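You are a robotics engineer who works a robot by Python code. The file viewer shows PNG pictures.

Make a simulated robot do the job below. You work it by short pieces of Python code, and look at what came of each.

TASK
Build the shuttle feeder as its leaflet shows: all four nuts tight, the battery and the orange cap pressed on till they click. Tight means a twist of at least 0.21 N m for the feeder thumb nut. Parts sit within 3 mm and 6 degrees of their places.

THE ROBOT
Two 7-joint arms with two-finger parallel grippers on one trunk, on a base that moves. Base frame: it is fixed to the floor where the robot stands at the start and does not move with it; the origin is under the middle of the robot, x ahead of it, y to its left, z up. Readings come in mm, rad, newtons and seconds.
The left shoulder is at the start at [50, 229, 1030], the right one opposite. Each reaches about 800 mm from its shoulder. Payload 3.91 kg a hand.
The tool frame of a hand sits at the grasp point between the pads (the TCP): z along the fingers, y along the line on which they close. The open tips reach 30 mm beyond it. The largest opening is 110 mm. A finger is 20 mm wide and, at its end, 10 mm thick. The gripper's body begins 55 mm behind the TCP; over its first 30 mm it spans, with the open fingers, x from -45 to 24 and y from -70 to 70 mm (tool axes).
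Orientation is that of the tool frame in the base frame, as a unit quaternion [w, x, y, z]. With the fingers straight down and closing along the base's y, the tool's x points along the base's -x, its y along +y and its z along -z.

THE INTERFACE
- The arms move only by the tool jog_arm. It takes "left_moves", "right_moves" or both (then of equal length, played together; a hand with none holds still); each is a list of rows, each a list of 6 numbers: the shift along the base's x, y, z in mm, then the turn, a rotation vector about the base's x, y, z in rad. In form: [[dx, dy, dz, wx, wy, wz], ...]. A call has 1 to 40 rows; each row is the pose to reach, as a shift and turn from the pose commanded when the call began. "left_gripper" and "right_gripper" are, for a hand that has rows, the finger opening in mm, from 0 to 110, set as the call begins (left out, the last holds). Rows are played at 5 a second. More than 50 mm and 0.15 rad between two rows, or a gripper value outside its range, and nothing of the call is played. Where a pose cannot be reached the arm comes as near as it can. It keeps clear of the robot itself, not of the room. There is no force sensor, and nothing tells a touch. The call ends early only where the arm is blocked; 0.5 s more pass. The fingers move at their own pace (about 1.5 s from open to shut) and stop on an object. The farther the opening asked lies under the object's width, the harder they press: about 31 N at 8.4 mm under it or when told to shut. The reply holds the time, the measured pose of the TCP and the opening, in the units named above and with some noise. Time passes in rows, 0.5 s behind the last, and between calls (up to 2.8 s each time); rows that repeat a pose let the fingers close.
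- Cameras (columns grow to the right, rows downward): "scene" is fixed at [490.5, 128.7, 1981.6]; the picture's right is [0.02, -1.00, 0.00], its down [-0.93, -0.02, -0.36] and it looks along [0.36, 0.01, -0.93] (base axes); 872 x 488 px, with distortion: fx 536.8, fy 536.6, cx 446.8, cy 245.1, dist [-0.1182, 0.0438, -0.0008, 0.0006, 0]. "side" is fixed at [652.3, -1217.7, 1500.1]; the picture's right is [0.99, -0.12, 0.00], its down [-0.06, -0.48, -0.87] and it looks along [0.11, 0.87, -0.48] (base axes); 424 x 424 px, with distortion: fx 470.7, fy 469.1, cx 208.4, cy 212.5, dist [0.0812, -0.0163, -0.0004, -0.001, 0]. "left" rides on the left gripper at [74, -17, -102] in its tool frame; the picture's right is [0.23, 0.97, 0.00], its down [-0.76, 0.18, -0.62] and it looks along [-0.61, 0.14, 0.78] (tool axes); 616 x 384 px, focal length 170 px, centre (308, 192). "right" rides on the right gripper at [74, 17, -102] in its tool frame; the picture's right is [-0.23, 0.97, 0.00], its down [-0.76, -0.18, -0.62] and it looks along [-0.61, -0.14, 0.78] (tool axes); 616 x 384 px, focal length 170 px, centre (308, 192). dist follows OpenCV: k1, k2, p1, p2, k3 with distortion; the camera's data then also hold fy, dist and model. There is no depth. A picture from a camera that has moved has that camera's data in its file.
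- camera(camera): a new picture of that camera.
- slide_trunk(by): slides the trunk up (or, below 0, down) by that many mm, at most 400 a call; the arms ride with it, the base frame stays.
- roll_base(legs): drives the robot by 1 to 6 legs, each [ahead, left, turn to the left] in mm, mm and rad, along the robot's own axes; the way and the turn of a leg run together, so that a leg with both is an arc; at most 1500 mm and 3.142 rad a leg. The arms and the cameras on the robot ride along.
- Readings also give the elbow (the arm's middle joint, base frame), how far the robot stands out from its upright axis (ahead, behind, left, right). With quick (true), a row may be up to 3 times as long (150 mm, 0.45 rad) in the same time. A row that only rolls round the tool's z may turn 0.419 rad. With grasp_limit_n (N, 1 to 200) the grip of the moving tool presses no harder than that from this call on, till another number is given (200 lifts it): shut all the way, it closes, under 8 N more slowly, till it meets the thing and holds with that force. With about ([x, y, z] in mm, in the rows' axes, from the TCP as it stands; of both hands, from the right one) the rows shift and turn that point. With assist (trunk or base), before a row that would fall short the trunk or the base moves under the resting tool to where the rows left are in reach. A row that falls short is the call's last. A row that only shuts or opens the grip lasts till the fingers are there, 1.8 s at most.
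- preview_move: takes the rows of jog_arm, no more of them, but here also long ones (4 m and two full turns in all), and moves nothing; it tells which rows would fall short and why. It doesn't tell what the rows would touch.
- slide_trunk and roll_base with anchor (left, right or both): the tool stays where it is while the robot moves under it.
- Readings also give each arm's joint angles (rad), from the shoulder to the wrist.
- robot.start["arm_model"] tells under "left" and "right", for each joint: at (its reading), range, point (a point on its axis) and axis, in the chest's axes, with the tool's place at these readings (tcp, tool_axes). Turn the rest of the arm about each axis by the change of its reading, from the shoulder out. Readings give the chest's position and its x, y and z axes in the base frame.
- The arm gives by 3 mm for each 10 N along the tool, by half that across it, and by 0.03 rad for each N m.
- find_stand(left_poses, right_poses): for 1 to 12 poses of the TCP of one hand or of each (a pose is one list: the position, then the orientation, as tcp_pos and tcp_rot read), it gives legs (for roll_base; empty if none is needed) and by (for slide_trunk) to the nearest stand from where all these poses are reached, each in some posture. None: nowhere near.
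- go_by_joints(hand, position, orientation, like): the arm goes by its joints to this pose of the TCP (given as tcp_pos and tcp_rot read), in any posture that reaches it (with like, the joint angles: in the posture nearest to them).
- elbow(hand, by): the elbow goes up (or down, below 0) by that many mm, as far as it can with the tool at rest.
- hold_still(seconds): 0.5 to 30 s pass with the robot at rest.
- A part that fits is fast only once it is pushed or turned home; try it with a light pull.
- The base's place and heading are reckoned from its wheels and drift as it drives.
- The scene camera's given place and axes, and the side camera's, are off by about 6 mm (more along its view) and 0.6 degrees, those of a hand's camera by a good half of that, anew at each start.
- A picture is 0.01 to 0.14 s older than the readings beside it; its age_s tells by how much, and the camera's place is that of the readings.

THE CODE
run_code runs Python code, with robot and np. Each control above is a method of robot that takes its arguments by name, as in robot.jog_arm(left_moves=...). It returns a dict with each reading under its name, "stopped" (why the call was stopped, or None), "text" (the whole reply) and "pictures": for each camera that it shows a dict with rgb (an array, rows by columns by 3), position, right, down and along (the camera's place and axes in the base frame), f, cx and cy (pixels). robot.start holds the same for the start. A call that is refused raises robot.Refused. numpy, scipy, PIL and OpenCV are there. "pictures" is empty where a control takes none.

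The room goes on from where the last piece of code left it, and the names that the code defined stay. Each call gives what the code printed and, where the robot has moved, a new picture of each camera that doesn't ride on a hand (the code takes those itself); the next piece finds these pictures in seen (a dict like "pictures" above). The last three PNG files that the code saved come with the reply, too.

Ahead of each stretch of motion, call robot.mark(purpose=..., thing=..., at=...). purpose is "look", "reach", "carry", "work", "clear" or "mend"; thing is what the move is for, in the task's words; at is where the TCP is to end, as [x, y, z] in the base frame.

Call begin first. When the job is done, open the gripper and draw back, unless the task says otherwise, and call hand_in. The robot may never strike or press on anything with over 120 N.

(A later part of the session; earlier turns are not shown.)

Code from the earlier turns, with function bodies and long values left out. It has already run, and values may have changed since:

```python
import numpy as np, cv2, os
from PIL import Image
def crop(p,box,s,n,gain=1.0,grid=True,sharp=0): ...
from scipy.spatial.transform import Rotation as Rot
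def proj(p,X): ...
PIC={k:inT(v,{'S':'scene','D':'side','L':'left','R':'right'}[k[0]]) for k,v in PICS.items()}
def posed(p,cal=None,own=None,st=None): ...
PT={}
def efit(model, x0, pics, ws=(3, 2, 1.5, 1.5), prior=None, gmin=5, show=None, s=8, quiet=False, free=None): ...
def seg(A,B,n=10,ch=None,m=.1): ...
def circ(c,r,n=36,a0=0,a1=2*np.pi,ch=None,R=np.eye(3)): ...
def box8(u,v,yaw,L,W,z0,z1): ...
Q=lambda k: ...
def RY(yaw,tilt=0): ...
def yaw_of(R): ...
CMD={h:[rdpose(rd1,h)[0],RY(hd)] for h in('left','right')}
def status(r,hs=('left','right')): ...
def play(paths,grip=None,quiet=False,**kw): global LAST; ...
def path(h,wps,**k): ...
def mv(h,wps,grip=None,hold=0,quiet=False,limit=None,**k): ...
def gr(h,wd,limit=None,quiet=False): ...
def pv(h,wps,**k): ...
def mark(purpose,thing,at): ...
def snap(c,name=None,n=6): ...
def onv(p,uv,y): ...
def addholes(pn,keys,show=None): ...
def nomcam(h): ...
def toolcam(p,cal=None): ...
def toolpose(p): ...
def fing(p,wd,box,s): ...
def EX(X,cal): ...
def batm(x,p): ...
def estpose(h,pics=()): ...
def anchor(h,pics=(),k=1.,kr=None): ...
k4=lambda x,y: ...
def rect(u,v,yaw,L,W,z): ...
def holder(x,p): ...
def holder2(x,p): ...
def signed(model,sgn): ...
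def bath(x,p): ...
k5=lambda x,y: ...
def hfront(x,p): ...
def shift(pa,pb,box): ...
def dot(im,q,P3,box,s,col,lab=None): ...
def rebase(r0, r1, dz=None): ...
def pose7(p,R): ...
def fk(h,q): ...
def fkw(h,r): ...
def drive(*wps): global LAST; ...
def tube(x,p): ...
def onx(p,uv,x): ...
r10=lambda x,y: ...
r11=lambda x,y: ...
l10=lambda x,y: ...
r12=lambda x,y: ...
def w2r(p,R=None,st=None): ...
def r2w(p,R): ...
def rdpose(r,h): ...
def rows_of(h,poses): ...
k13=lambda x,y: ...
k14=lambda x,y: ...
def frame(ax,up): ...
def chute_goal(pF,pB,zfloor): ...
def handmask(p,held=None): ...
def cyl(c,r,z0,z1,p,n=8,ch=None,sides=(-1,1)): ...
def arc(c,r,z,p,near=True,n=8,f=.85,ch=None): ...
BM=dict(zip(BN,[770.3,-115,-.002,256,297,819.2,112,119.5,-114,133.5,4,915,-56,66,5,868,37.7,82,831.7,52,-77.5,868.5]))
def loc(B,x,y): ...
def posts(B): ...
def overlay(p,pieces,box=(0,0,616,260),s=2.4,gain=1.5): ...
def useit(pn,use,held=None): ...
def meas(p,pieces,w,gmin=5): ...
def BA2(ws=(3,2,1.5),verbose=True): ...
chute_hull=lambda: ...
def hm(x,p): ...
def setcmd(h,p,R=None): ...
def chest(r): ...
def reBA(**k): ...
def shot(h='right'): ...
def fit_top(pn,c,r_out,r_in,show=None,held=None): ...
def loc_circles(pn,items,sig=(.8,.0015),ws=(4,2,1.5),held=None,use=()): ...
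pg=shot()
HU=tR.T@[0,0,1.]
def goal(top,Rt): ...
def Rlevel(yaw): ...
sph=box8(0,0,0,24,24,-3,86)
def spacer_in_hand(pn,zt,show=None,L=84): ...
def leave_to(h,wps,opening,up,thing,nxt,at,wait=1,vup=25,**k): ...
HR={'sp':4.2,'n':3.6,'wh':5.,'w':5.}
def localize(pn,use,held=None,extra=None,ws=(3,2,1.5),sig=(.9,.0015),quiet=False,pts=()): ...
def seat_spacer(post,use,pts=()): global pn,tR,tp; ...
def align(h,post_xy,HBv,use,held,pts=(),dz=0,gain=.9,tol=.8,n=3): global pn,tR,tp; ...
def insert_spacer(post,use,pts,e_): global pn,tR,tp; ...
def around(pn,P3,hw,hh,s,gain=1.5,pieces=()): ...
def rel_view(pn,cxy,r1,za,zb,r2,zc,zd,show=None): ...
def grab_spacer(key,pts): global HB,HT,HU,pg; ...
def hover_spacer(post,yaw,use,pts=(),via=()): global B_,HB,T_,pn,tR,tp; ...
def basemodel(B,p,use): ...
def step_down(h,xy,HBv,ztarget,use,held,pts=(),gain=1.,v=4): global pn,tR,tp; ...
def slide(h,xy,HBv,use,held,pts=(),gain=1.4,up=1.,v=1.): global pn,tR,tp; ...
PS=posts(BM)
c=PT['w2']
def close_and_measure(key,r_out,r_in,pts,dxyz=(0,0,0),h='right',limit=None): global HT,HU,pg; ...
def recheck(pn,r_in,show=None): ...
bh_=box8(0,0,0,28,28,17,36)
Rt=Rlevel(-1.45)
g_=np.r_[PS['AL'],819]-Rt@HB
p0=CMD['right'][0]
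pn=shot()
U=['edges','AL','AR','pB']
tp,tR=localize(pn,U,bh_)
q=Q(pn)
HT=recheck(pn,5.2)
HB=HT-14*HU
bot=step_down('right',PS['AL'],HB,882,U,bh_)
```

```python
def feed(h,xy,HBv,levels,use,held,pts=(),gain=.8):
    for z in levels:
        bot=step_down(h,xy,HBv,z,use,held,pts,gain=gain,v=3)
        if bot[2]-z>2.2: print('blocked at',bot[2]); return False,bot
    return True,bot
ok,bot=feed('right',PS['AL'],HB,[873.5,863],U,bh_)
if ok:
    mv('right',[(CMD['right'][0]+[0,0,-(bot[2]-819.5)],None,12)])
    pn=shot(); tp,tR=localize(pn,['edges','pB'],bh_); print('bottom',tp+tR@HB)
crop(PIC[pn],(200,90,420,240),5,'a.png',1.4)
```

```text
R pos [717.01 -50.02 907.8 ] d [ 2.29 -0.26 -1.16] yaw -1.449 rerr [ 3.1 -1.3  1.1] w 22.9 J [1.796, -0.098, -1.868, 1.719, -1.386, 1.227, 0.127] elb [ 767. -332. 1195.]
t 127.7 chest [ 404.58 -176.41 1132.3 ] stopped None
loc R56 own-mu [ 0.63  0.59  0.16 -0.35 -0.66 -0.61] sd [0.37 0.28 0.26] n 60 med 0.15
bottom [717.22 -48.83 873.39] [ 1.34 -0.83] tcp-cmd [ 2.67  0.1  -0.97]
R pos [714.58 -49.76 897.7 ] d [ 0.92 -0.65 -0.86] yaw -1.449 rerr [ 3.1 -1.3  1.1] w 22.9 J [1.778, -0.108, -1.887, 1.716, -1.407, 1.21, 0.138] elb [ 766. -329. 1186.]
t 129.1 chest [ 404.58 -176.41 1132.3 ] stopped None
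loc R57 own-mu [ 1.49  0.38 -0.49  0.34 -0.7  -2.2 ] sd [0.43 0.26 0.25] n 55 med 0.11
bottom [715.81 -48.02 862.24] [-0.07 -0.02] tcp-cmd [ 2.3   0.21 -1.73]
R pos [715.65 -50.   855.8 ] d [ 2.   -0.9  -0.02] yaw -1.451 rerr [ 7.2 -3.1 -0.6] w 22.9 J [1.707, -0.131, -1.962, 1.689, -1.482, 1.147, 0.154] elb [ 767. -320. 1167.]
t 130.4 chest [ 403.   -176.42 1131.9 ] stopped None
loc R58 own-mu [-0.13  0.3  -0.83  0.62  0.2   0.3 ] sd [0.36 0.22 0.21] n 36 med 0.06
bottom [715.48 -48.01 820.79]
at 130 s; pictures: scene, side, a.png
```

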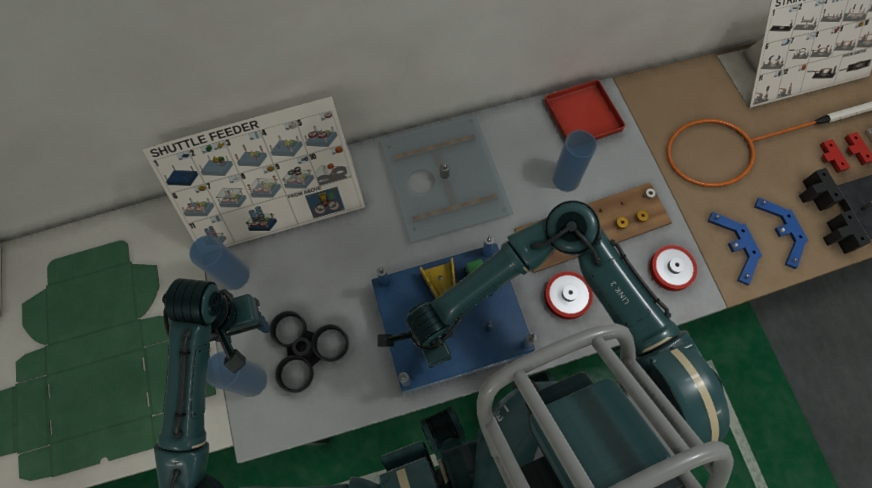

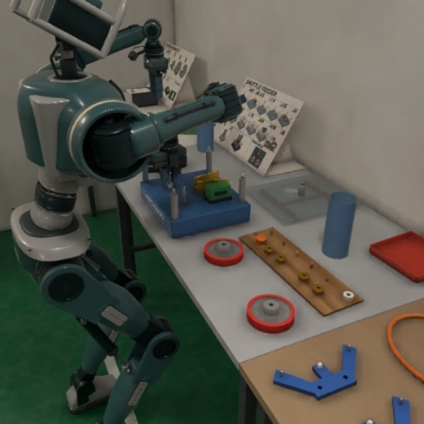

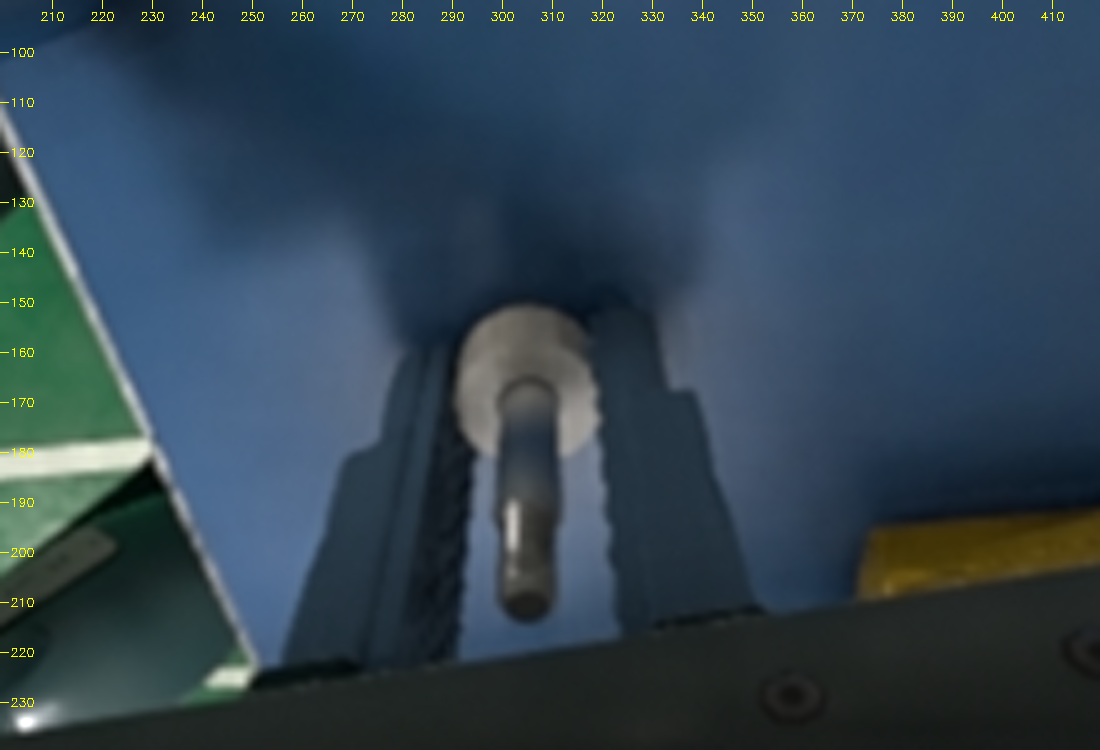

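```python
c=PT['w1']
leave_to('right',[([800,-450,975],None),(c+[0,0,110],RY(-1.45)),(c+[0,0,50],None,25),(c+[0,0,20.5],None,10)],40,120,'bush','bush',c+[0,0,20],rnd=45)
pn=shot(); localize(pn,[],pts=['n4','wh2'],ws=(5,3,1.5)); x,o=fit_top(pn,c,12,5.2)
close_and_measure('w1',12,5.25,['wh2'],CMD['right'][1]@[0,o[1]*.6,0] if abs(o[1])>1.5 else (0,0,0))
HB=HT-14*HU
Rt=Rlevel(-1.45); g_=np.r_[PS['AR'],819]-Rt@HB; mark('carry','bush',g_); p0=CMD['right'][0]
mv('right',[(p0+[0,0,30],None,20),(p0+[0,10,185],None),(g_+[10,-20,130],Rt),(g_+[-1,-.5,95],None,14),(g_+[-1,-.5,78],None,7)],rnd=45)
pn=shot(); U=['edges','AR','pB','bat']; tp,tR=localize(pn,U,bh_); HT=recheck(pn,5.25); HB=HT-14*HU; bot=tp+tR@HB; print(bot,bot[:2]-PS['AR'])
Image.fromarray(overlay(Q(pn),basemodel(BM,Q(pn),U))).save('a.png')
```

```text
R pos [ 924.89 -692.75  797.3 ] d [-1.08 -1.9  -0.05] yaw -1.451 rerr [-0.3 -2.8 -0.6] w 39.7 J [1.515, 1.054, -2.056, 0.96, -1.267, 1.121, -1.78] elb [ 652. -651. 1114.]
t 136.4 chest [ 403.63 -175.79 1130.2 ] stopped None
loc R59 own-mu [ 0.26 -0.52 -0.26 -0.2  -0.16 -0.43] sd [0.35 0.36 0.42] n 18 med 0.24
fit [926.189, -690.908, 12.136, 5.137] sd [0.07 0.07 0.07 0.07] n 51 med px 0.09
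in tool [ 2.42  1.   20.61] tcp [ 925.42 -693.41  797.46]
R pos [ 924.7  -693.64  798.4 ] d [-1.26 -2.78  1.05] yaw -1.451 rerr [ 1.3 -1.5 -0.6] w 21.5 J [1.515, 1.054, -2.056, 0.958, -1.267, 1.124, -1.784] elb [ 652. -651. 1114.]
t 137.2 chest [ 403.6  -175.88 1130.1 ] stopped None
loc R60 own-mu [ 0.16 -0.67 -0.5  -0.15 -0.37  0.34] sd [0.84 0.44 0.55] n 10 med 0.16
fit [925.084, -691.899, 5.074, 11.702] sd [0.16 0.12 0.1  0.17] n 28 med px 0.14
in hand [ 1.89 -0.14 20.85] [    0.73     0.   -1000.  ]
R pos [ 715.63 -182.28  929.6 ] d [ 0.78 -0.33 -2.25] yaw -1.451 rerr [-1.  -2.9 -0.6] w 21.4 J [1.892, 0.328, -1.904, 2.143, -1.429, 1.222, 0.115] elb [ 760. -463. 1221.]
t 142.4 chest [ 405.32 -177.38 1131.5 ] stopped None
loc R61 own-mu [ 0.23  0.15  0.14 -3.16 -0.36  0.84] sd [0.31 0.5  0.21] n 95 med 0.16
in-hand change [0.34 0.08] 5.162069224017742
[ 715.94 -180.51  895.27] [ 0.45 -0.94]
at 142 s; pictures: scene, side, a.png
```

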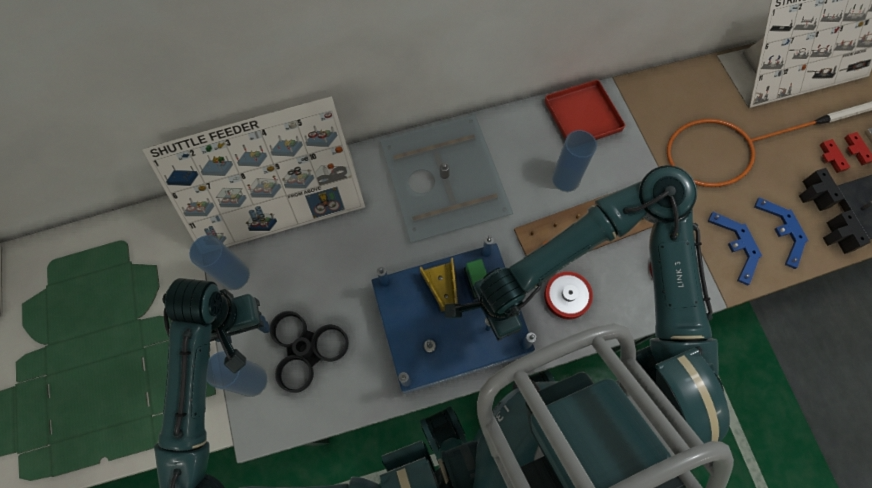

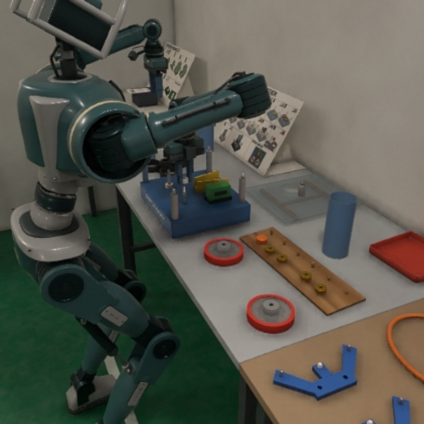

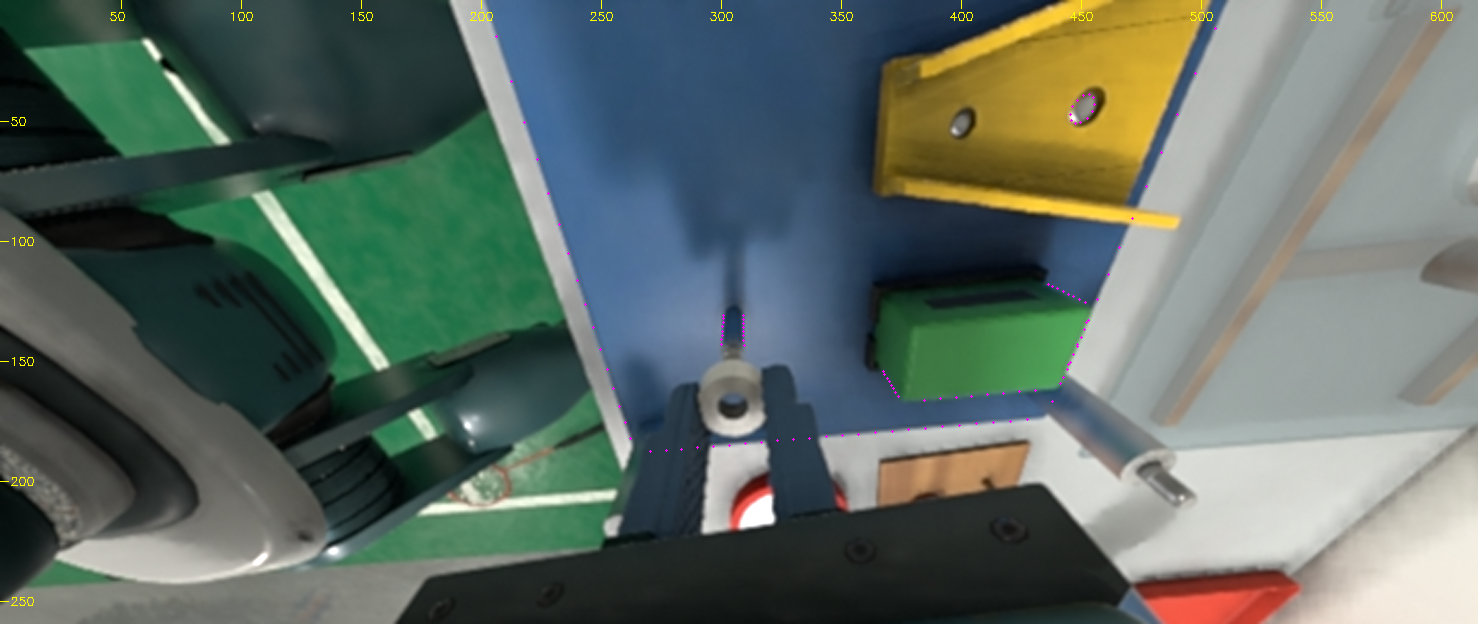

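```python
ok,bot=feed('right',PS['AR'],HB,[881,873,863],U,bh_,gain=.55)
if ok:
    mv('right',[(CMD['right'][0]+[0,0,-(bot[2]-819.5)],None,12)])
    pn=shot(); tp,tR=localize(pn,['edges','bat'],bh_); print('bottom',tp+tR@HB)
crop(PIC[pn],(200,90,420,240),5,'a.png',1.4)
c=PT['wh1']
def wheelm(x,p):
    u,v,zt,rh,zr,R_=x; return [circ([u,v,zt],5.25,16),arc(x[:2],rh,zt,p,False,12,.8),arc(x[:2],R_,zr,p,False,24,.9),arc(x[:2],R_,757,p,True,16,.8)]
for k in ['R20','R29','R37','R47','R51']: PIC[k].pop('mask',None)
efit(wheelm,[*c,18,778,54],[Q('R1'),Q('R37'),Q('R51'),Q('D0')],ws=(4,3,2,1.5),show='b.png')
```

```text
R pos [ 715.8  -183.71  916.  ] d [ 1.2  -2.27 -1.58] yaw -1.451 rerr [-1.  -2.9 -0.6] w 21.4 J [1.866, 0.316, -1.929, 2.136, -1.468, 1.204, 0.127] elb [ 762. -462. 1212.]
t 144.0 chest [ 405.29 -177.48 1131.5 ] stopped None
loc R62 own-mu [ 0.14  1.85 -0.92 -5.01 -0.43  1.54] sd [0.33 0.56 0.2 ] n 85 med 0.18
bottom [ 716.39 -179.52  881.24] [0.9  0.06] tcp-cmd [ 1.96 -0.1  -1.48]
R pos [ 715.44 -182.22  907.9 ] d [ 1.33 -0.76 -1.44] yaw -1.451 rerr [ 0.5 -1.6 -0.6] w 21.4 J [1.85, 0.309, -1.941, 2.135, -1.489, 1.194, 0.136] elb [ 766. -457. 1204.]
t 145.1 chest [ 405.32 -177.38 1131.5 ] stopped None
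loc R63 own-mu [ 0.11  1.44  0.55 -4.88 -1.31  1.39] sd [0.39 0.52 0.2 ] n 84 med 0.17
bottom [ 715.46 -179.13  874.16] [-0.02  0.44] tcp-cmd [ 1.57  0.33 -0.32]
R pos [ 714.49 -181.91  896.3 ] d [ 0.37 -0.2  -1.88] yaw -1.451 rerr [-1.  -2.9 -0.6] w 21.4 J [1.826, 0.3, -1.963, 2.131, -1.527, 1.178, 0.15] elb [ 765. -457. 1202.]
t 146.7 chest [ 405.32 -177.38 1131.5 ] stopped None
loc R64 own-mu [ 0.29  0.63 -0.99 -1.54 -1.2   1.19] sd [0.37 0.39 0.18] n 78 med 0.15
bottom [ 715.07 -179.71  861.02] [-0.41 -0.14] tcp-cmd [ 1.12 -0.07 -2.3 ]
R pos [ 715.41 -182.    854.6 ] d [ 1.29 -0.29 -2.06] yaw -1.451 rerr [-1.  -2.9 -0.6] w 21.4 J [1.751, 0.269, -2.049, 2.094, -1.637, 1.114, 0.176] elb [ 773. -447. 1178.]
t 148.0 chest [ 403.6  -175.88 1133.5 ] stopped None
loc R65 own-mu [ 0.46  1.7  -0.46 -5.97  0.5   2.62] sd [0.38 0.5  0.23] n 42 med 0.31
bottom [ 715.89 -179.26  820.29]
fit [743.563, -392.293, 792.738, 17.834, 778.544, 54.456] sd [0.07 0.09 0.16 0.16 0.19 0.1 ] n 271 med px 0.19
at 148 s; pictures: scene, side, a.png, b.png
```

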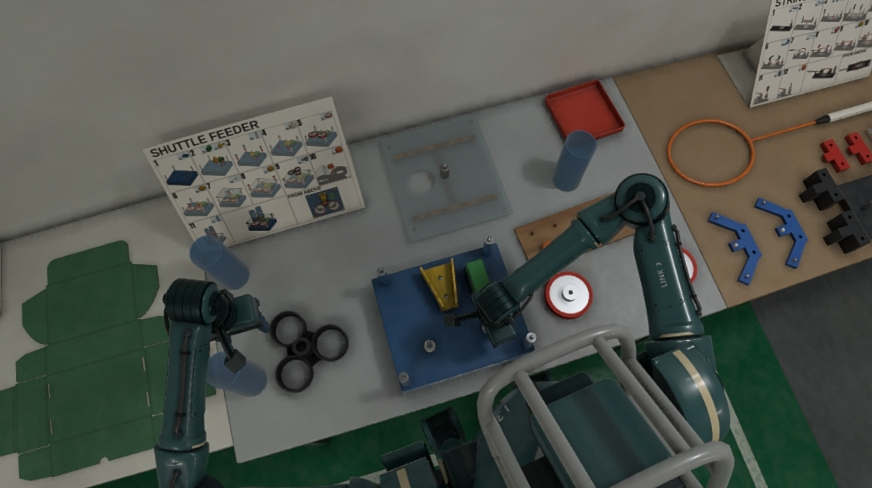

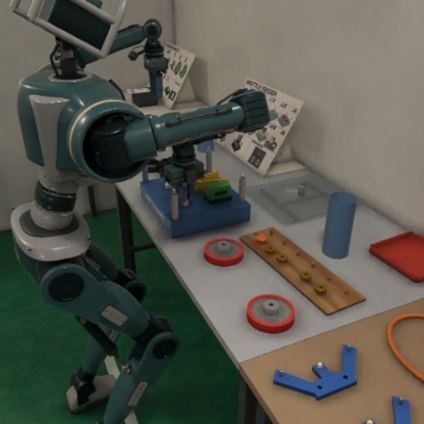

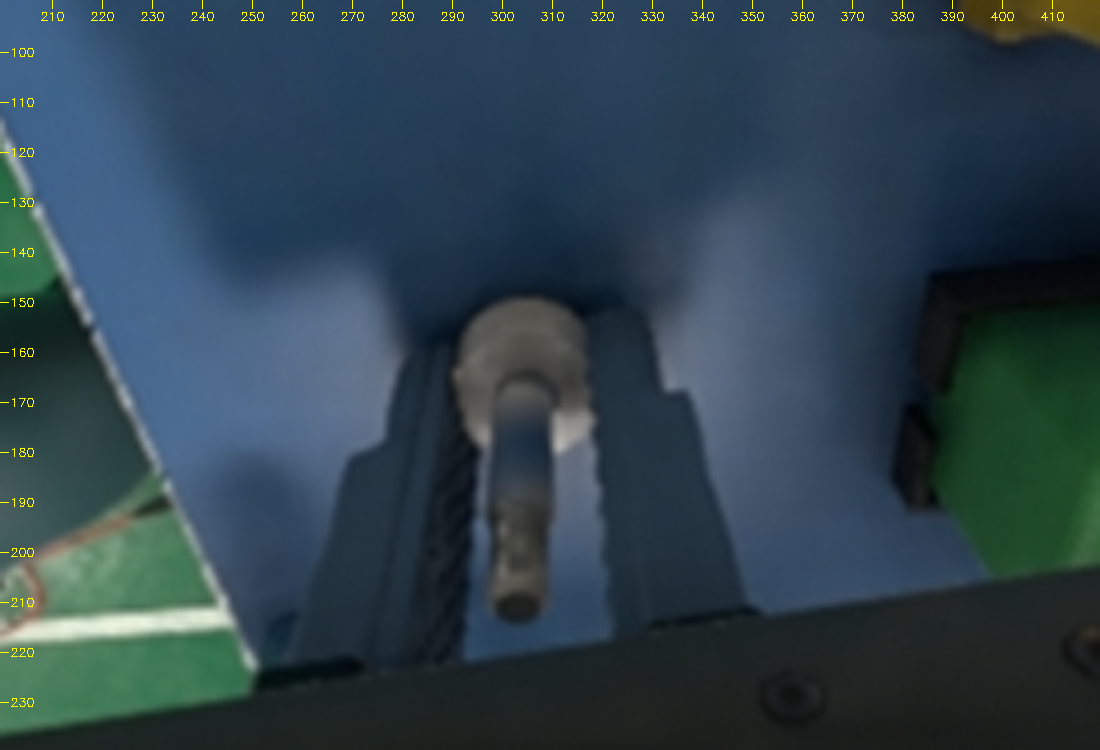

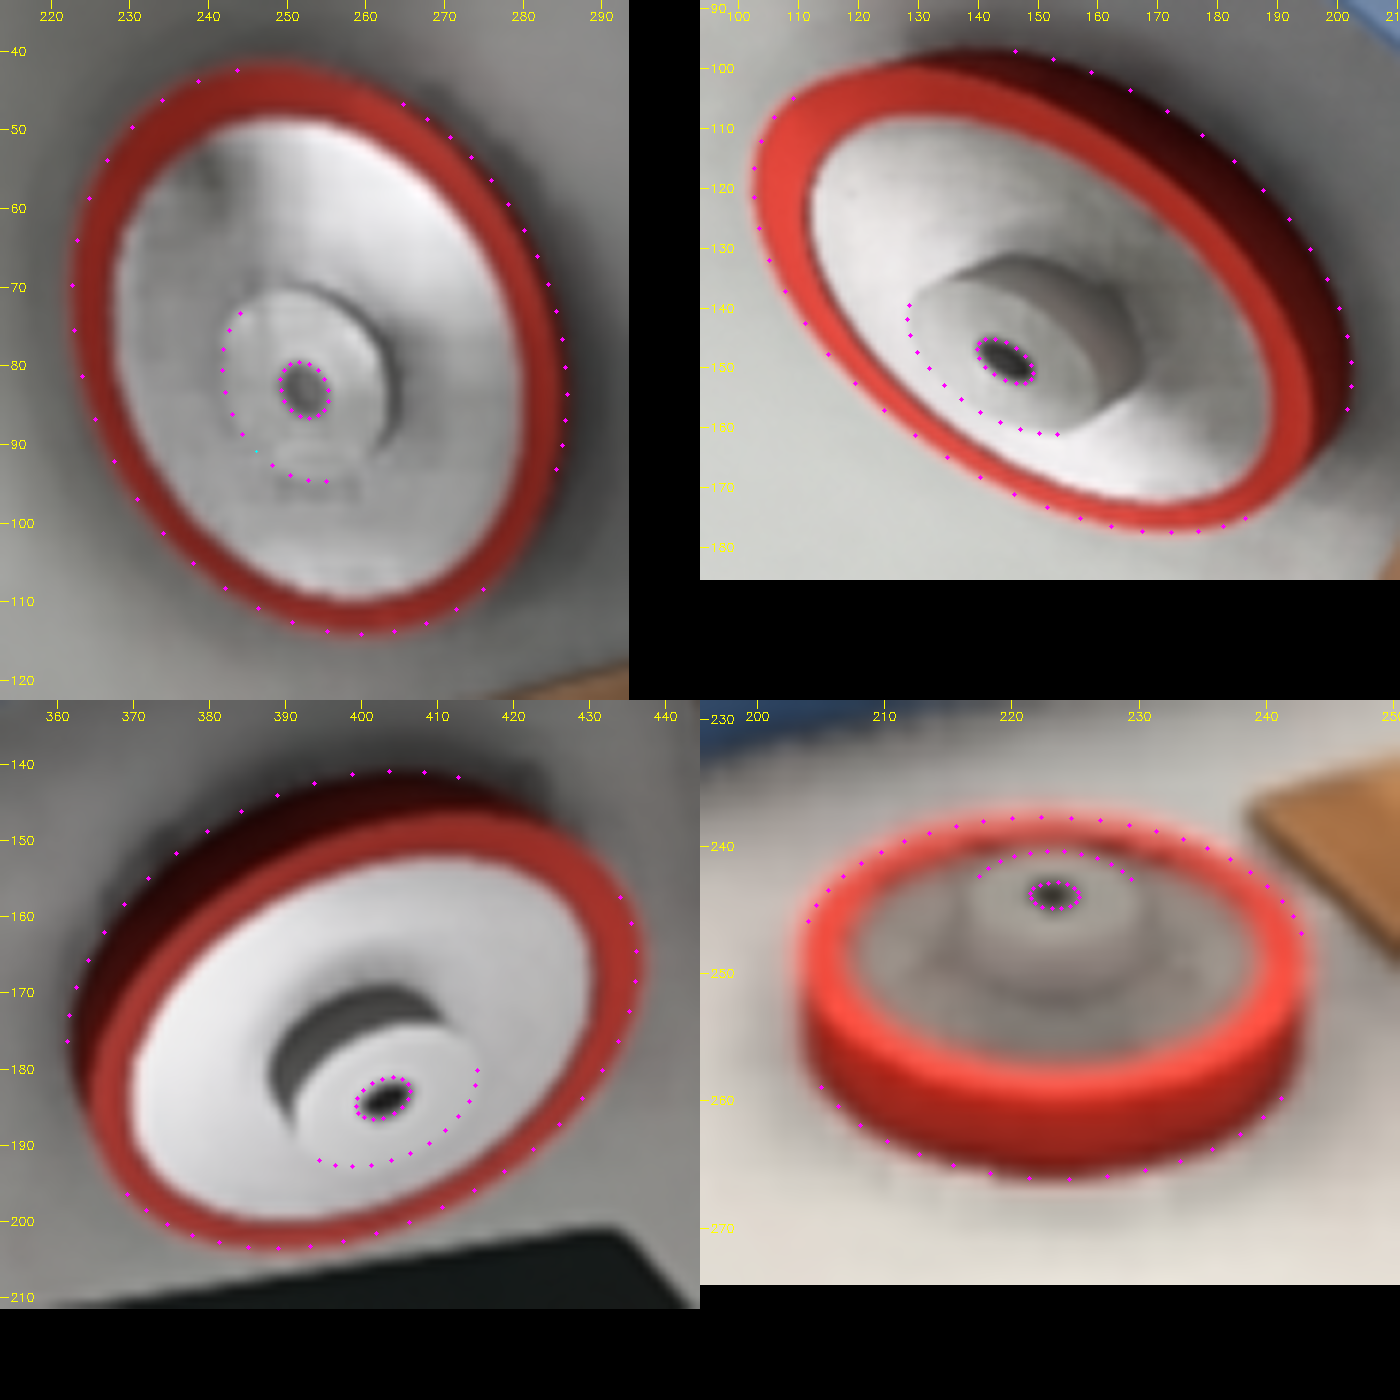

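```python
PT['wh1']=np.array([743.5,-392.6,792.7]); c=PT['wh1']; HR['wh']=5.25
leave_to('right',[([735,-330,975],None),(c+[0,0,130],RY(-1.45)),(c+[0,0,50],None,25),(c+[-.5,.5,18.5],None,10)],52,120,'bush','wheel',c+[0,0,18],rnd=45)
pn=shot(); localize(pn,['edges','vedges'],pts=['n1','n2'],ws=(4,2,1.5)); x,o=fit_top(pn,c,18,5.2)
crop(PIC[pn],(0,0,616,260),2.4,'b.png',1.2)
```

```text
R pos [ 743.5  -393.04  810.3 ] d [ 0.5  -0.94 -0.9 ] yaw -1.451 rerr [-0.3 -2.8 -0.6] w 52.2 J [1.637, 1.049, -2.159, 2.232, -1.894, 1.136, -0.379] elb [ 657. -649. 1132.]
t 152.5 chest [ 403.73 -176.76 1132.5 ] stopped None
loc R66 own-mu [-0.17  0.52 -0.73  0.37  0.23  0.07] sd [0.77 0.78 1.04] n 2 med 0.23
fit [742.257, -391.956, 17.912, 5.384] sd [0.09 0.09 0.12 0.07] n 41 med px 0.12
in tool [ 0.84 -1.88 17.19] tcp [ 744.16 -392.56  809.9 ]
at 153 s; pictures: scene, side, b.png
```

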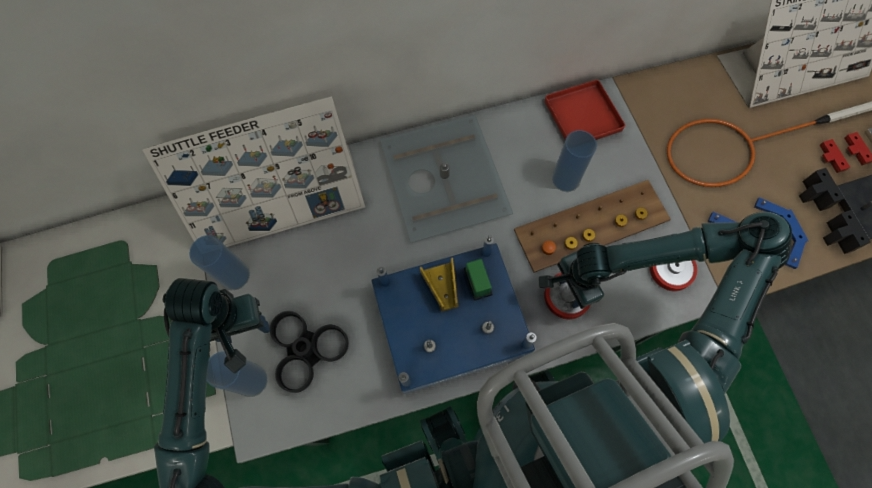

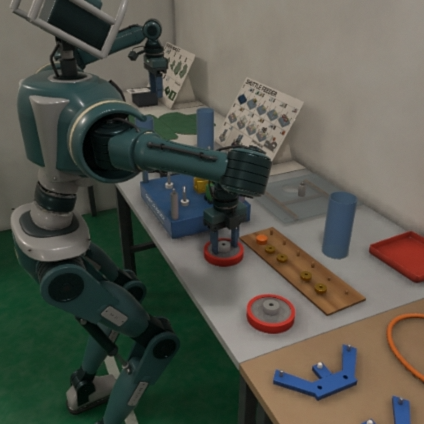

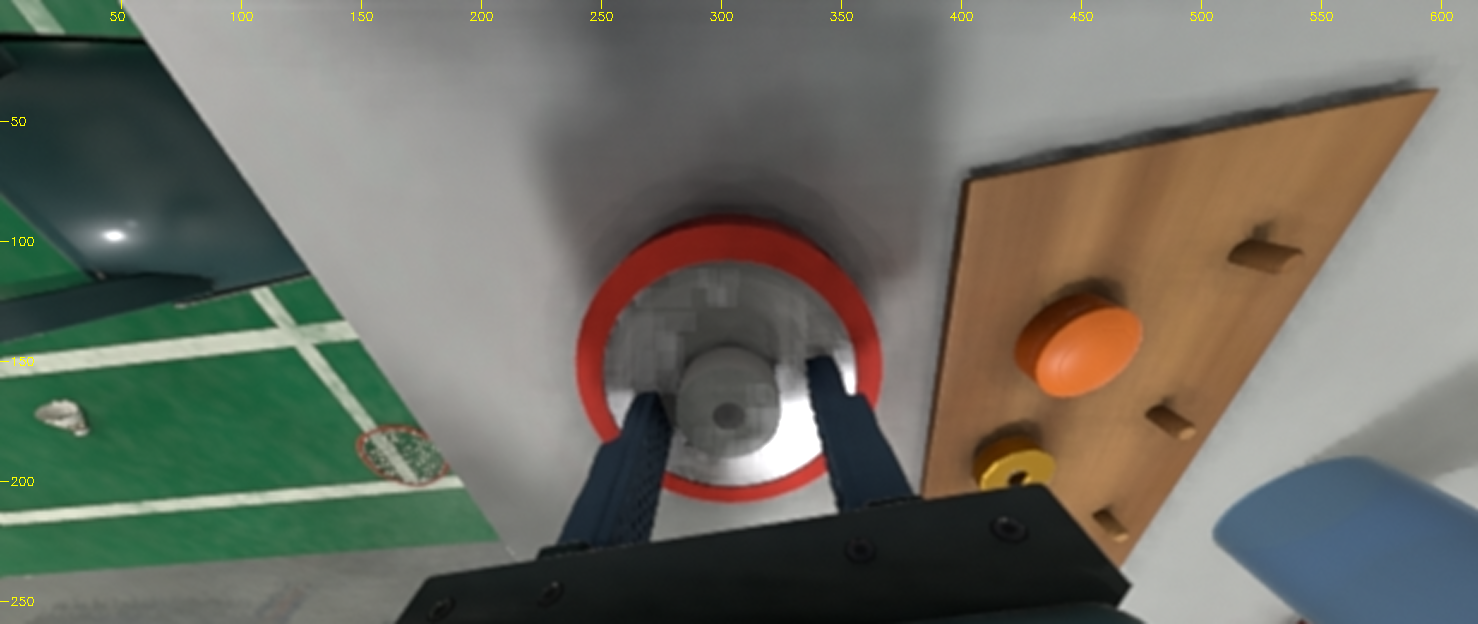

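```python
def wheel_in_hand(pn,x0,prior,show=None):
    tq=toolcam(PIC[pn]); tq['mask']=handmask(PIC[pn])
    def m(x,p):
        R=Rot.from_rotvec([x[3],x[4],0]).as_matrix(); T=np.array(x[:3]); zr=R@[0,0,14.2]
        return [circ(T,5.3,16,R=R),circ(T+zr,x[5],48,R=R),circ(T+zr,54.6,28,.95,2*np.pi-.95,R=R)]
    x=efit(m,x0,[tq],ws=(4,2.5,1.5,1.2),prior=prior,show=show); R=Rot.from_rotvec([x[3],x[4],0]).as_matrix()
    return x,np.array(x[:3])+R@[0,0,35.7],R
gr('right',0); pg=shot()
xw,HB,Rw=wheel_in_hand(pg,[.8,0,17.5,0,0,46],[4,3,1.5,.005,.005,2],'b.png')
wh_=np.vstack([circ([0,0,z],57,16)[0] for z in(28,55)])
HU=-Rw[:,2]; Rt=Rlevel(-1.45); g_=np.r_[PS['AL'],833]-Rt@HB; mark('carry','wheel',g_); p0=CMD['right'][0]
mv('right',[(p0+[0,0,30],None,20),(p0+[0,0,195],None),(g_+[0,-5,118],Rt),(g_+[-1.5,-.5,85],None,14),(g_+[-1.5,-.5,66],None,7)],rnd=40)
pn=shot(); xw,HB,Rw=wheel_in_hand(pn,xw,[3,2,2,.03,.03,.05],'c.png')
U=['edges','pB']; tp,tR=localize(pn,U,wh_); bot=tp+tR@HB; print(bot,bot[:2]-PS['AL'],'axis',tR@Rw[:,2]*1e3)
Image.fromarray(overlay(Q(pn),basemodel(BM,Q(pn),U))).save('a.png')
```

```text
R pos [ 742.97 -393.08  810.2 ] d [-0.03 -0.98 -1.  ] yaw -1.451 rerr [ 1.3 -1.5 -0.6] w 35.7 J [1.635, 1.049, -2.159, 2.232, -1.892, 1.138, -0.379] elb [ 657. -649. 1132.]
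t 153.3 chest [ 403.61 -176.83 1132.5 ] stopped None
fit [1.013, 0.062, 16.814, -0.001, 0.013, 45.599] sd [0.16 0.09 0.24 0.   0.01 0.11] n 61 med px 0.17
R pos [716.66 -49.81 949.1 ] d [ 2.23 -0.51 -2.43] yaw -1.453 rerr [ 1.6 -1.  -3.3] w 35.7 J [1.881, -0.089, -1.81, 1.714, -1.288, 1.285, 0.101] elb [ 761. -333. 1222.]
t 157.6 chest [ 403.83 -176.8  1132.9 ] stopped None
fit [1.48, 0.389, 15.592, 0.009, 0.015, 45.176] sd [0.2  0.13 0.29 0.01 0.01 0.13] n 62 med px 0.25
loc R68 own-mu [ 0.73  0.46  0.41 -0.02 -0.56  0.52] sd [0.48 0.33 0.36] n 54 med 0.09
[717.07 -47.52 898.34] [1.19 0.49] axis [  -8.5     1.14 -999.96]
at 158 s; pictures: scene, side, b.png, c.png, a.png
```

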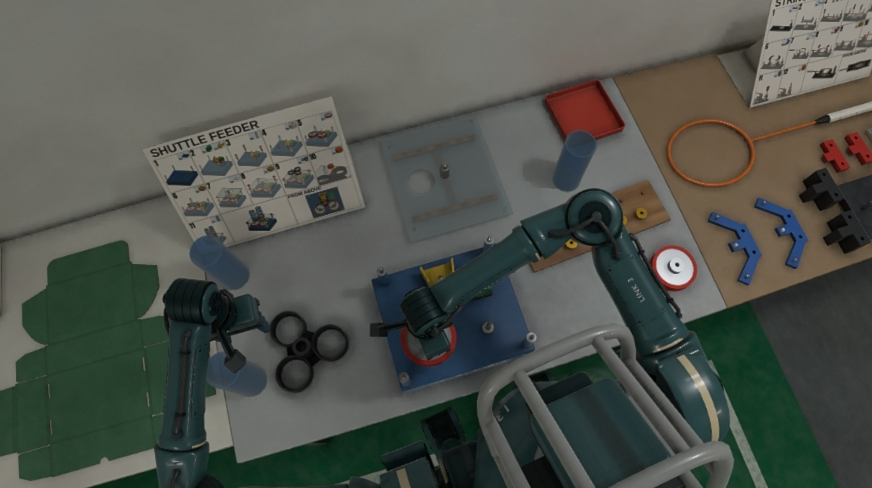

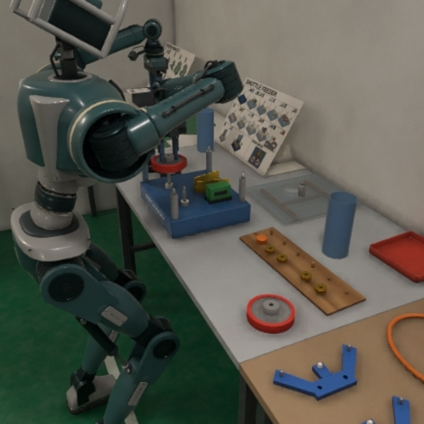

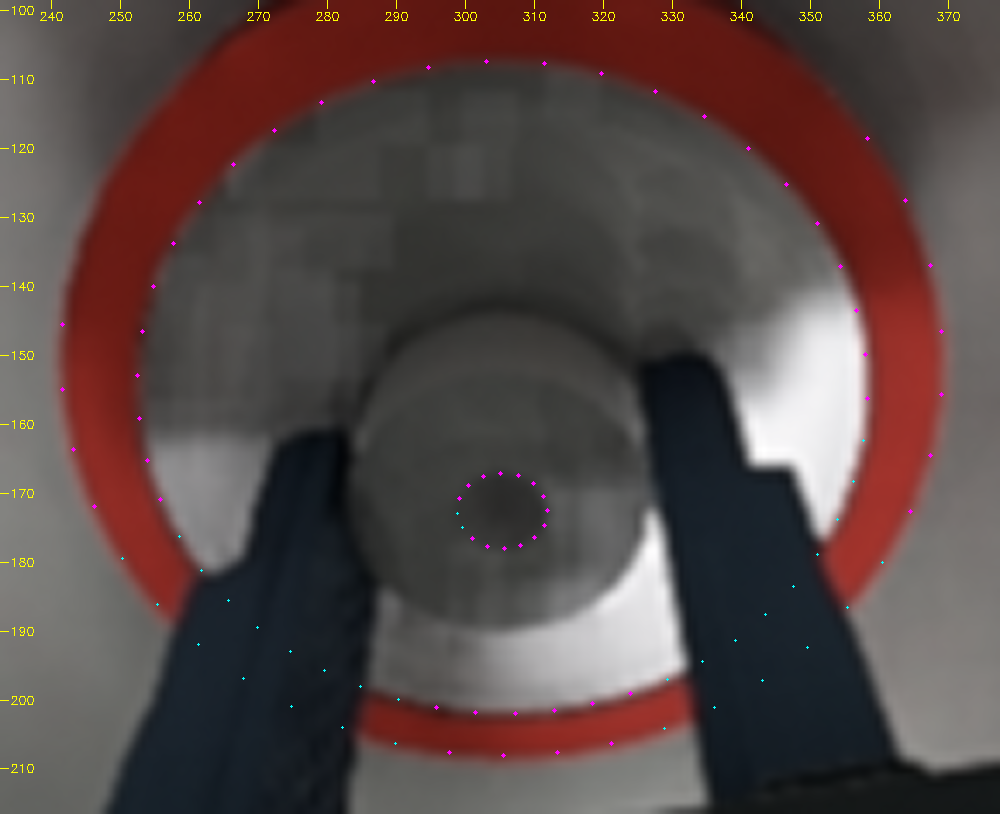

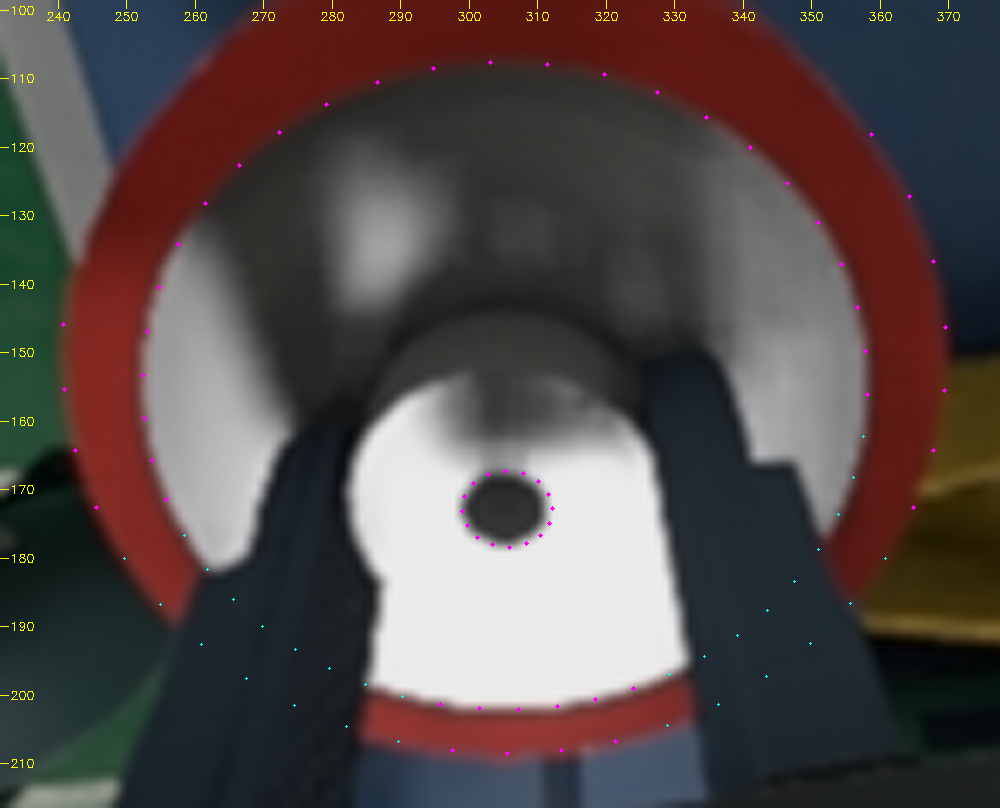

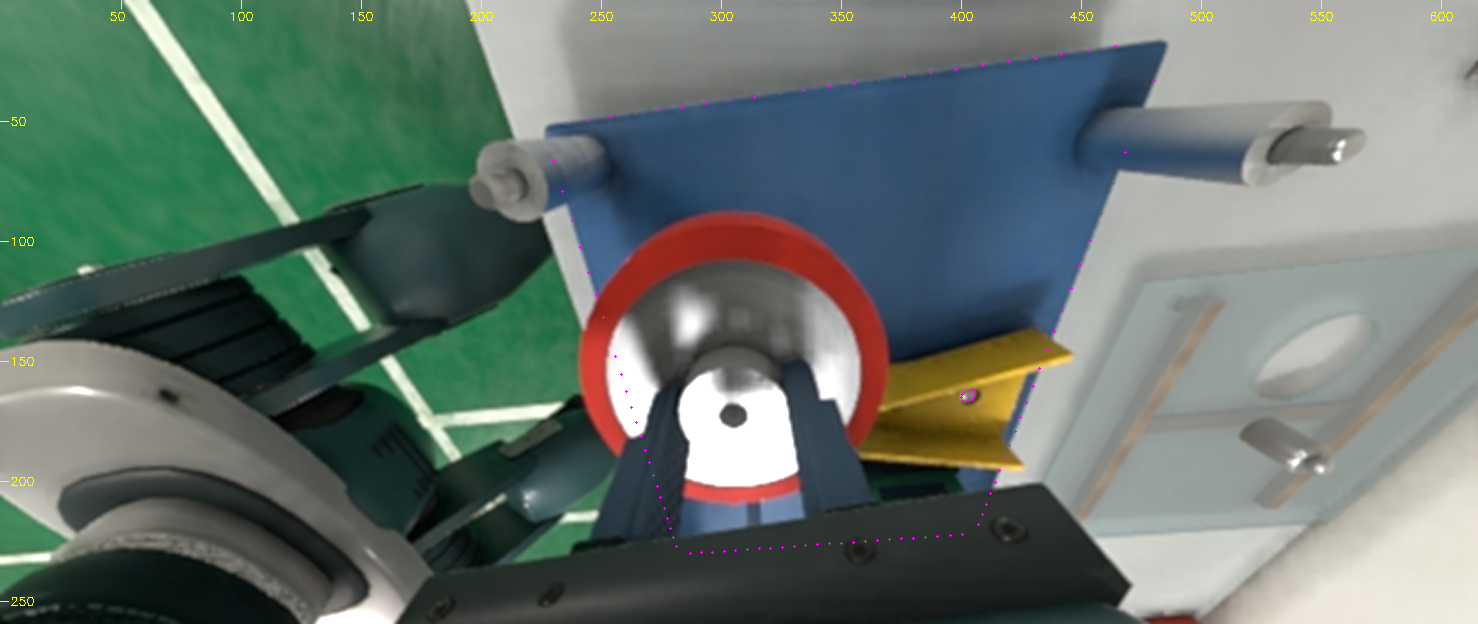

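```python
def wheel_level(pg,pn):
    global HT,HU,HB
    PIC[pg].pop('own',None); t0,R0_=toolpose(PIC[pg]); t1,R1_=rdpose(PIC[pg]['rd'],'right')
    HU=(R0_.T@[0,0,1.]+R1_.T@[0,0,1.])/2; HU[1]=0; HT=np.array([1.,0,(t0[2]+t1[2])/2-792.7]); HT=recheck(pn,5.3); HB=HT-35.7*HU; print('HT',HT,'HU',HU*1e3)
wheel_level(pg,pn)
Rt=Rlevel(-1.45); dR=Rt@CMD['right'][1].T
tp,tR=toolpose(PIC[pn]); print('now',tp+tR@HB,tR@HU*1e3)
bot=tp+dR@tR@HB; e_=PS['AL']-bot[:2]; p0=CMD['right'][0]; dz=882-bot[2]; print(e_)
mv('right',[(p0+np.r_[e_*.7,dz*.5],Rt,4),(p0+np.r_[e_*.7,dz],None,3)],rnd=2)
pn=shot(); tp,tR=localize(pn,U,wh_); bot=tp+tR@HB; print(bot,bot[:2]-PS['AL'],tR@HU*1e3)
ok,bot=feed('right',PS['AL'],HB,[873,863],U,wh_,gain=.55)
if ok:
    mv('right',[(CMD['right'][0]+[0,0,-(bot[2]-833)],None,10)])
    pn=shot(); tp,tR=localize(pn,U,wh_); print('bottom',tp+tR@HB)
crop(PIC[pn],(200,70,420,240),5,'a.png',1.4)
```

```text
in-hand change [-0.79 -0.35] 4.96841738819178
HT [ 0.21 -0.35 17.89] HU [   -0.12     0.   -1000.  ]
now [716.9  -49.38 896.06] [ -2.58  12.61 999.92]
[-0.97  0.68]
R pos [714.67 -49.16 935.6 ] d [ 0.92 -0.34 -1.86] yaw -1.452 rerr [-3.  -2.5 -2.3] w 35.7 J [1.859, -0.098, -1.833, 1.717, -1.318, 1.257, 0.112] elb [ 762. -331. 1216.]
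t 159.0 chest [ 403.83 -176.8  1132.9 ] stopped None
loc R69 own-mu [ 1.35  1.11 -0.2  -0.18 -0.62  0.3 ] sd [0.49 0.33 0.33] n 53 med 0.14
[716.61 -47.84 882.77] [0.73 0.16] [ -2.55   3.02 999.99]
R pos [714.57 -48.81 924.8 ] d [ 1.22  0.1  -2.89] yaw -1.452 rerr [-2.7  0.3 -2.3] w 35.7 J [1.843, -0.101, -1.85, 1.719, -1.335, 1.241, 0.12] elb [ 762. -329. 1207.]
t 160.5 chest [ 403.83 -176.8  1132.9 ] stopped None
loc R70 own-mu [ 0.89  0.16  0.55 -0.31 -0.73 -0.35] sd [0.47 0.3  0.32] n 53 med 0.08
bottom [715.78 -48.54 872.11] [-0.1  -0.54] tcp-cmd [ 2.65  0.43 -2.  ]
R pos [714.47 -47.51 916.3 ] d [ 1.06  1.1  -2.28] yaw -1.452 rerr [-3.  -2.5 -2.3] w 35.7 J [1.829, -0.11, -1.866, 1.717, -1.353, 1.227, 0.126] elb [ 766. -331. 1206.]
t 161.9 chest [ 403.83 -176.8  1132.9 ] stopped None
loc R71 own-mu [ 1.56  0.29  0.56 -0.11 -0.73  0.52] sd [0.47 0.28 0.31] n 52 med 0.09
bottom [715.39 -48.02 863.29] [-0.5  -0.02] tcp-cmd [ 2.1   0.65 -1.7 ]
R pos [715.33 -48.74 887.2 ] d [ 1.93 -0.13 -1.09] yaw -1.453 rerr [-4.2 -1.  -3.3] w 35.7 J [1.777, -0.126, -1.92, 1.702, -1.405, 1.182, 0.134] elb [ 766. -324. 1188.]
t 163.2 chest [ 403.83 -176.8  1132.9 ] stopped None
loc R72 own-mu [ 0.74  0.9   0.62  0.36 -0.75  0.19] sd [0.44 0.26 0.26] n 46 med 0.12
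bottom [716.4  -48.21 833.66]
at 163 s; pictures: scene, side, a.png
```

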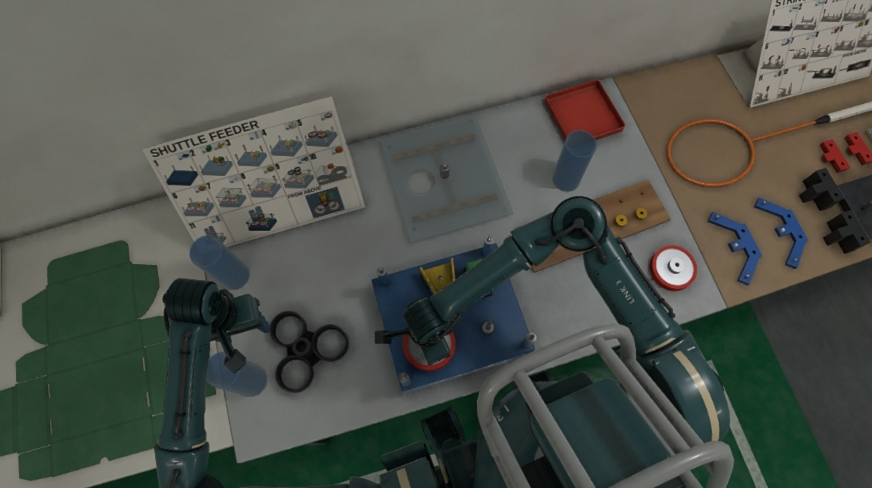

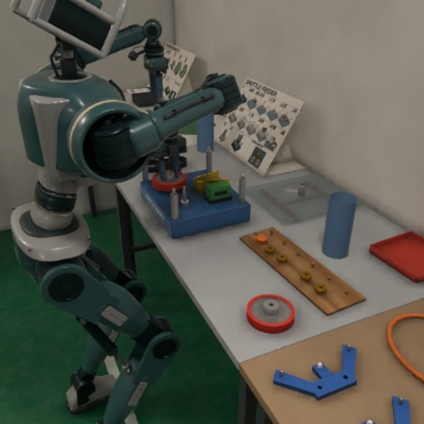

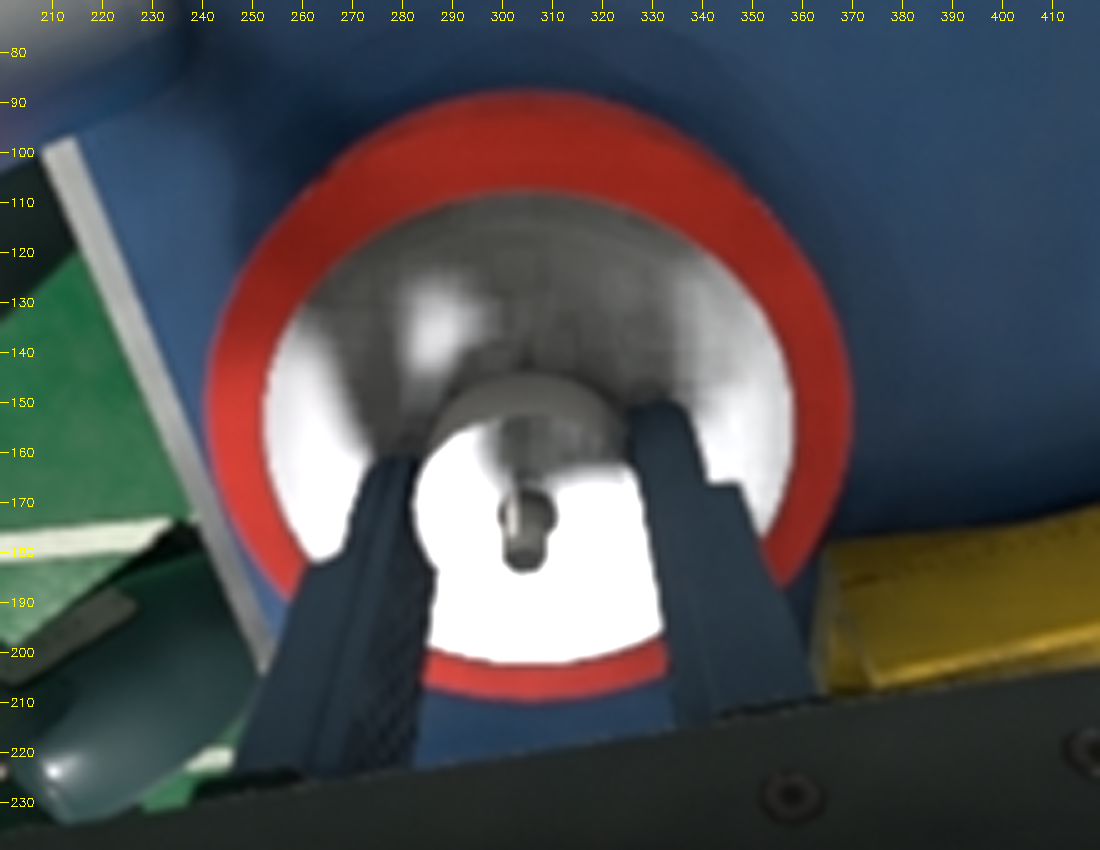

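```python
def rbox(x,p,x0=None):
    u,v,yaw,L,W,z1,r=x; x0=x if x0 is None else x0
    Cb=box8(u,v,yaw,L-2*r,W-2*r,836,z1-r); C0=box8(822.5,-192,0,65,32,836,867); o=[]
    hh=cv2.convexHull(proj(posed(p),C0).astype(np.float32),returnPoints=False).ravel(); cc=Cb.mean(0)
    for i in range(len(hh)):
        i0,i1=hh[i],hh[(i+1)%len(hh)]
        if i0>=4 or i1>=4:
            P3,T3,_=seg(Cb[i0],Cb[i1],8,None,.1); n=np.cross(T3,P3-p['position']); n/=np.linalg.norm(n,axis=1)[:,None]; n*=np.sign(((P3-cc)*n).sum(1))[:,None]; o.append((P3+r*n,T3,None))
    return o
for k in ['R37']: localize(k,['edges'],sph,pts=['wh1','wh2','n1','n2'])
localize('R61',['edges','AR','pB','pF'],bh_)
BAT=efit(rbox,[823,-192,-.003,69,36,870,2],[Q(k) for k in ['L9','R16','R23','R29','R37','R61']],ws=(2,1.5,1.2),prior=[3,3,.02,3,1,3,1],show='b.png')
_bm1=basemodel
def basemodel(B,p,use):
    o=_bm1(B,p,use)
    if 'rbat' in use: o+=rbox(BAT,p)
    return o
c=PT['wh2']; print(c)
leave_to('right',[([760,-400,975],None),(c+[0,10,130],RY(-1.45)),(c+[0,0,50],None,25),(c+[-1,1,18.5],None,10)],52,95,'wheel','wheel',c+[0,0,18],rnd=45)
pn=shot(); x,o=fit_top(pn,c,18,5.2)
```

```text
loc R37 own-mu [-0.41 -0.4  -0.3   0.78 -1.11 -0.83] sd [0.4  0.25 0.49] n 69 med 0.14
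loc R61 own-mu [ 0.   -0.25  0.02 -1.67 -1.14  0.47] sd [0.34 0.44 0.21] n 76 med 0.14
fit [823.343, -192.34, -0.003, 70.374, 36.474, 872.362, 4.333] sd [0.05 0.06 0.   0.16 0.14 0.23 0.38] n 182 med px 0.24
[ 728.68 -662.57  792.7 ]
R pos [ 727.31 -662.97  810.2 ] d [-0.37 -1.41 -1.  ] yaw -1.453 rerr [-4.4 -1.  -3.3] w 51.3 J [1.812, 1.761, -2.215, 1.885, -1.754, 1.199, -1.449] elb [ 452. -710. 1113.]
t 169.0 chest [ 404.18 -177.01 1133.4 ] stopped None
fit [728.142, -663.305, 18.028, 5.408] sd [0.09 0.1  0.06 0.22] n 37 med px 0.08
in tool [-0.    0.84 18.67] tcp [ 727.24 -663.28  811.36]
at 169 s; pictures: scene, side
```

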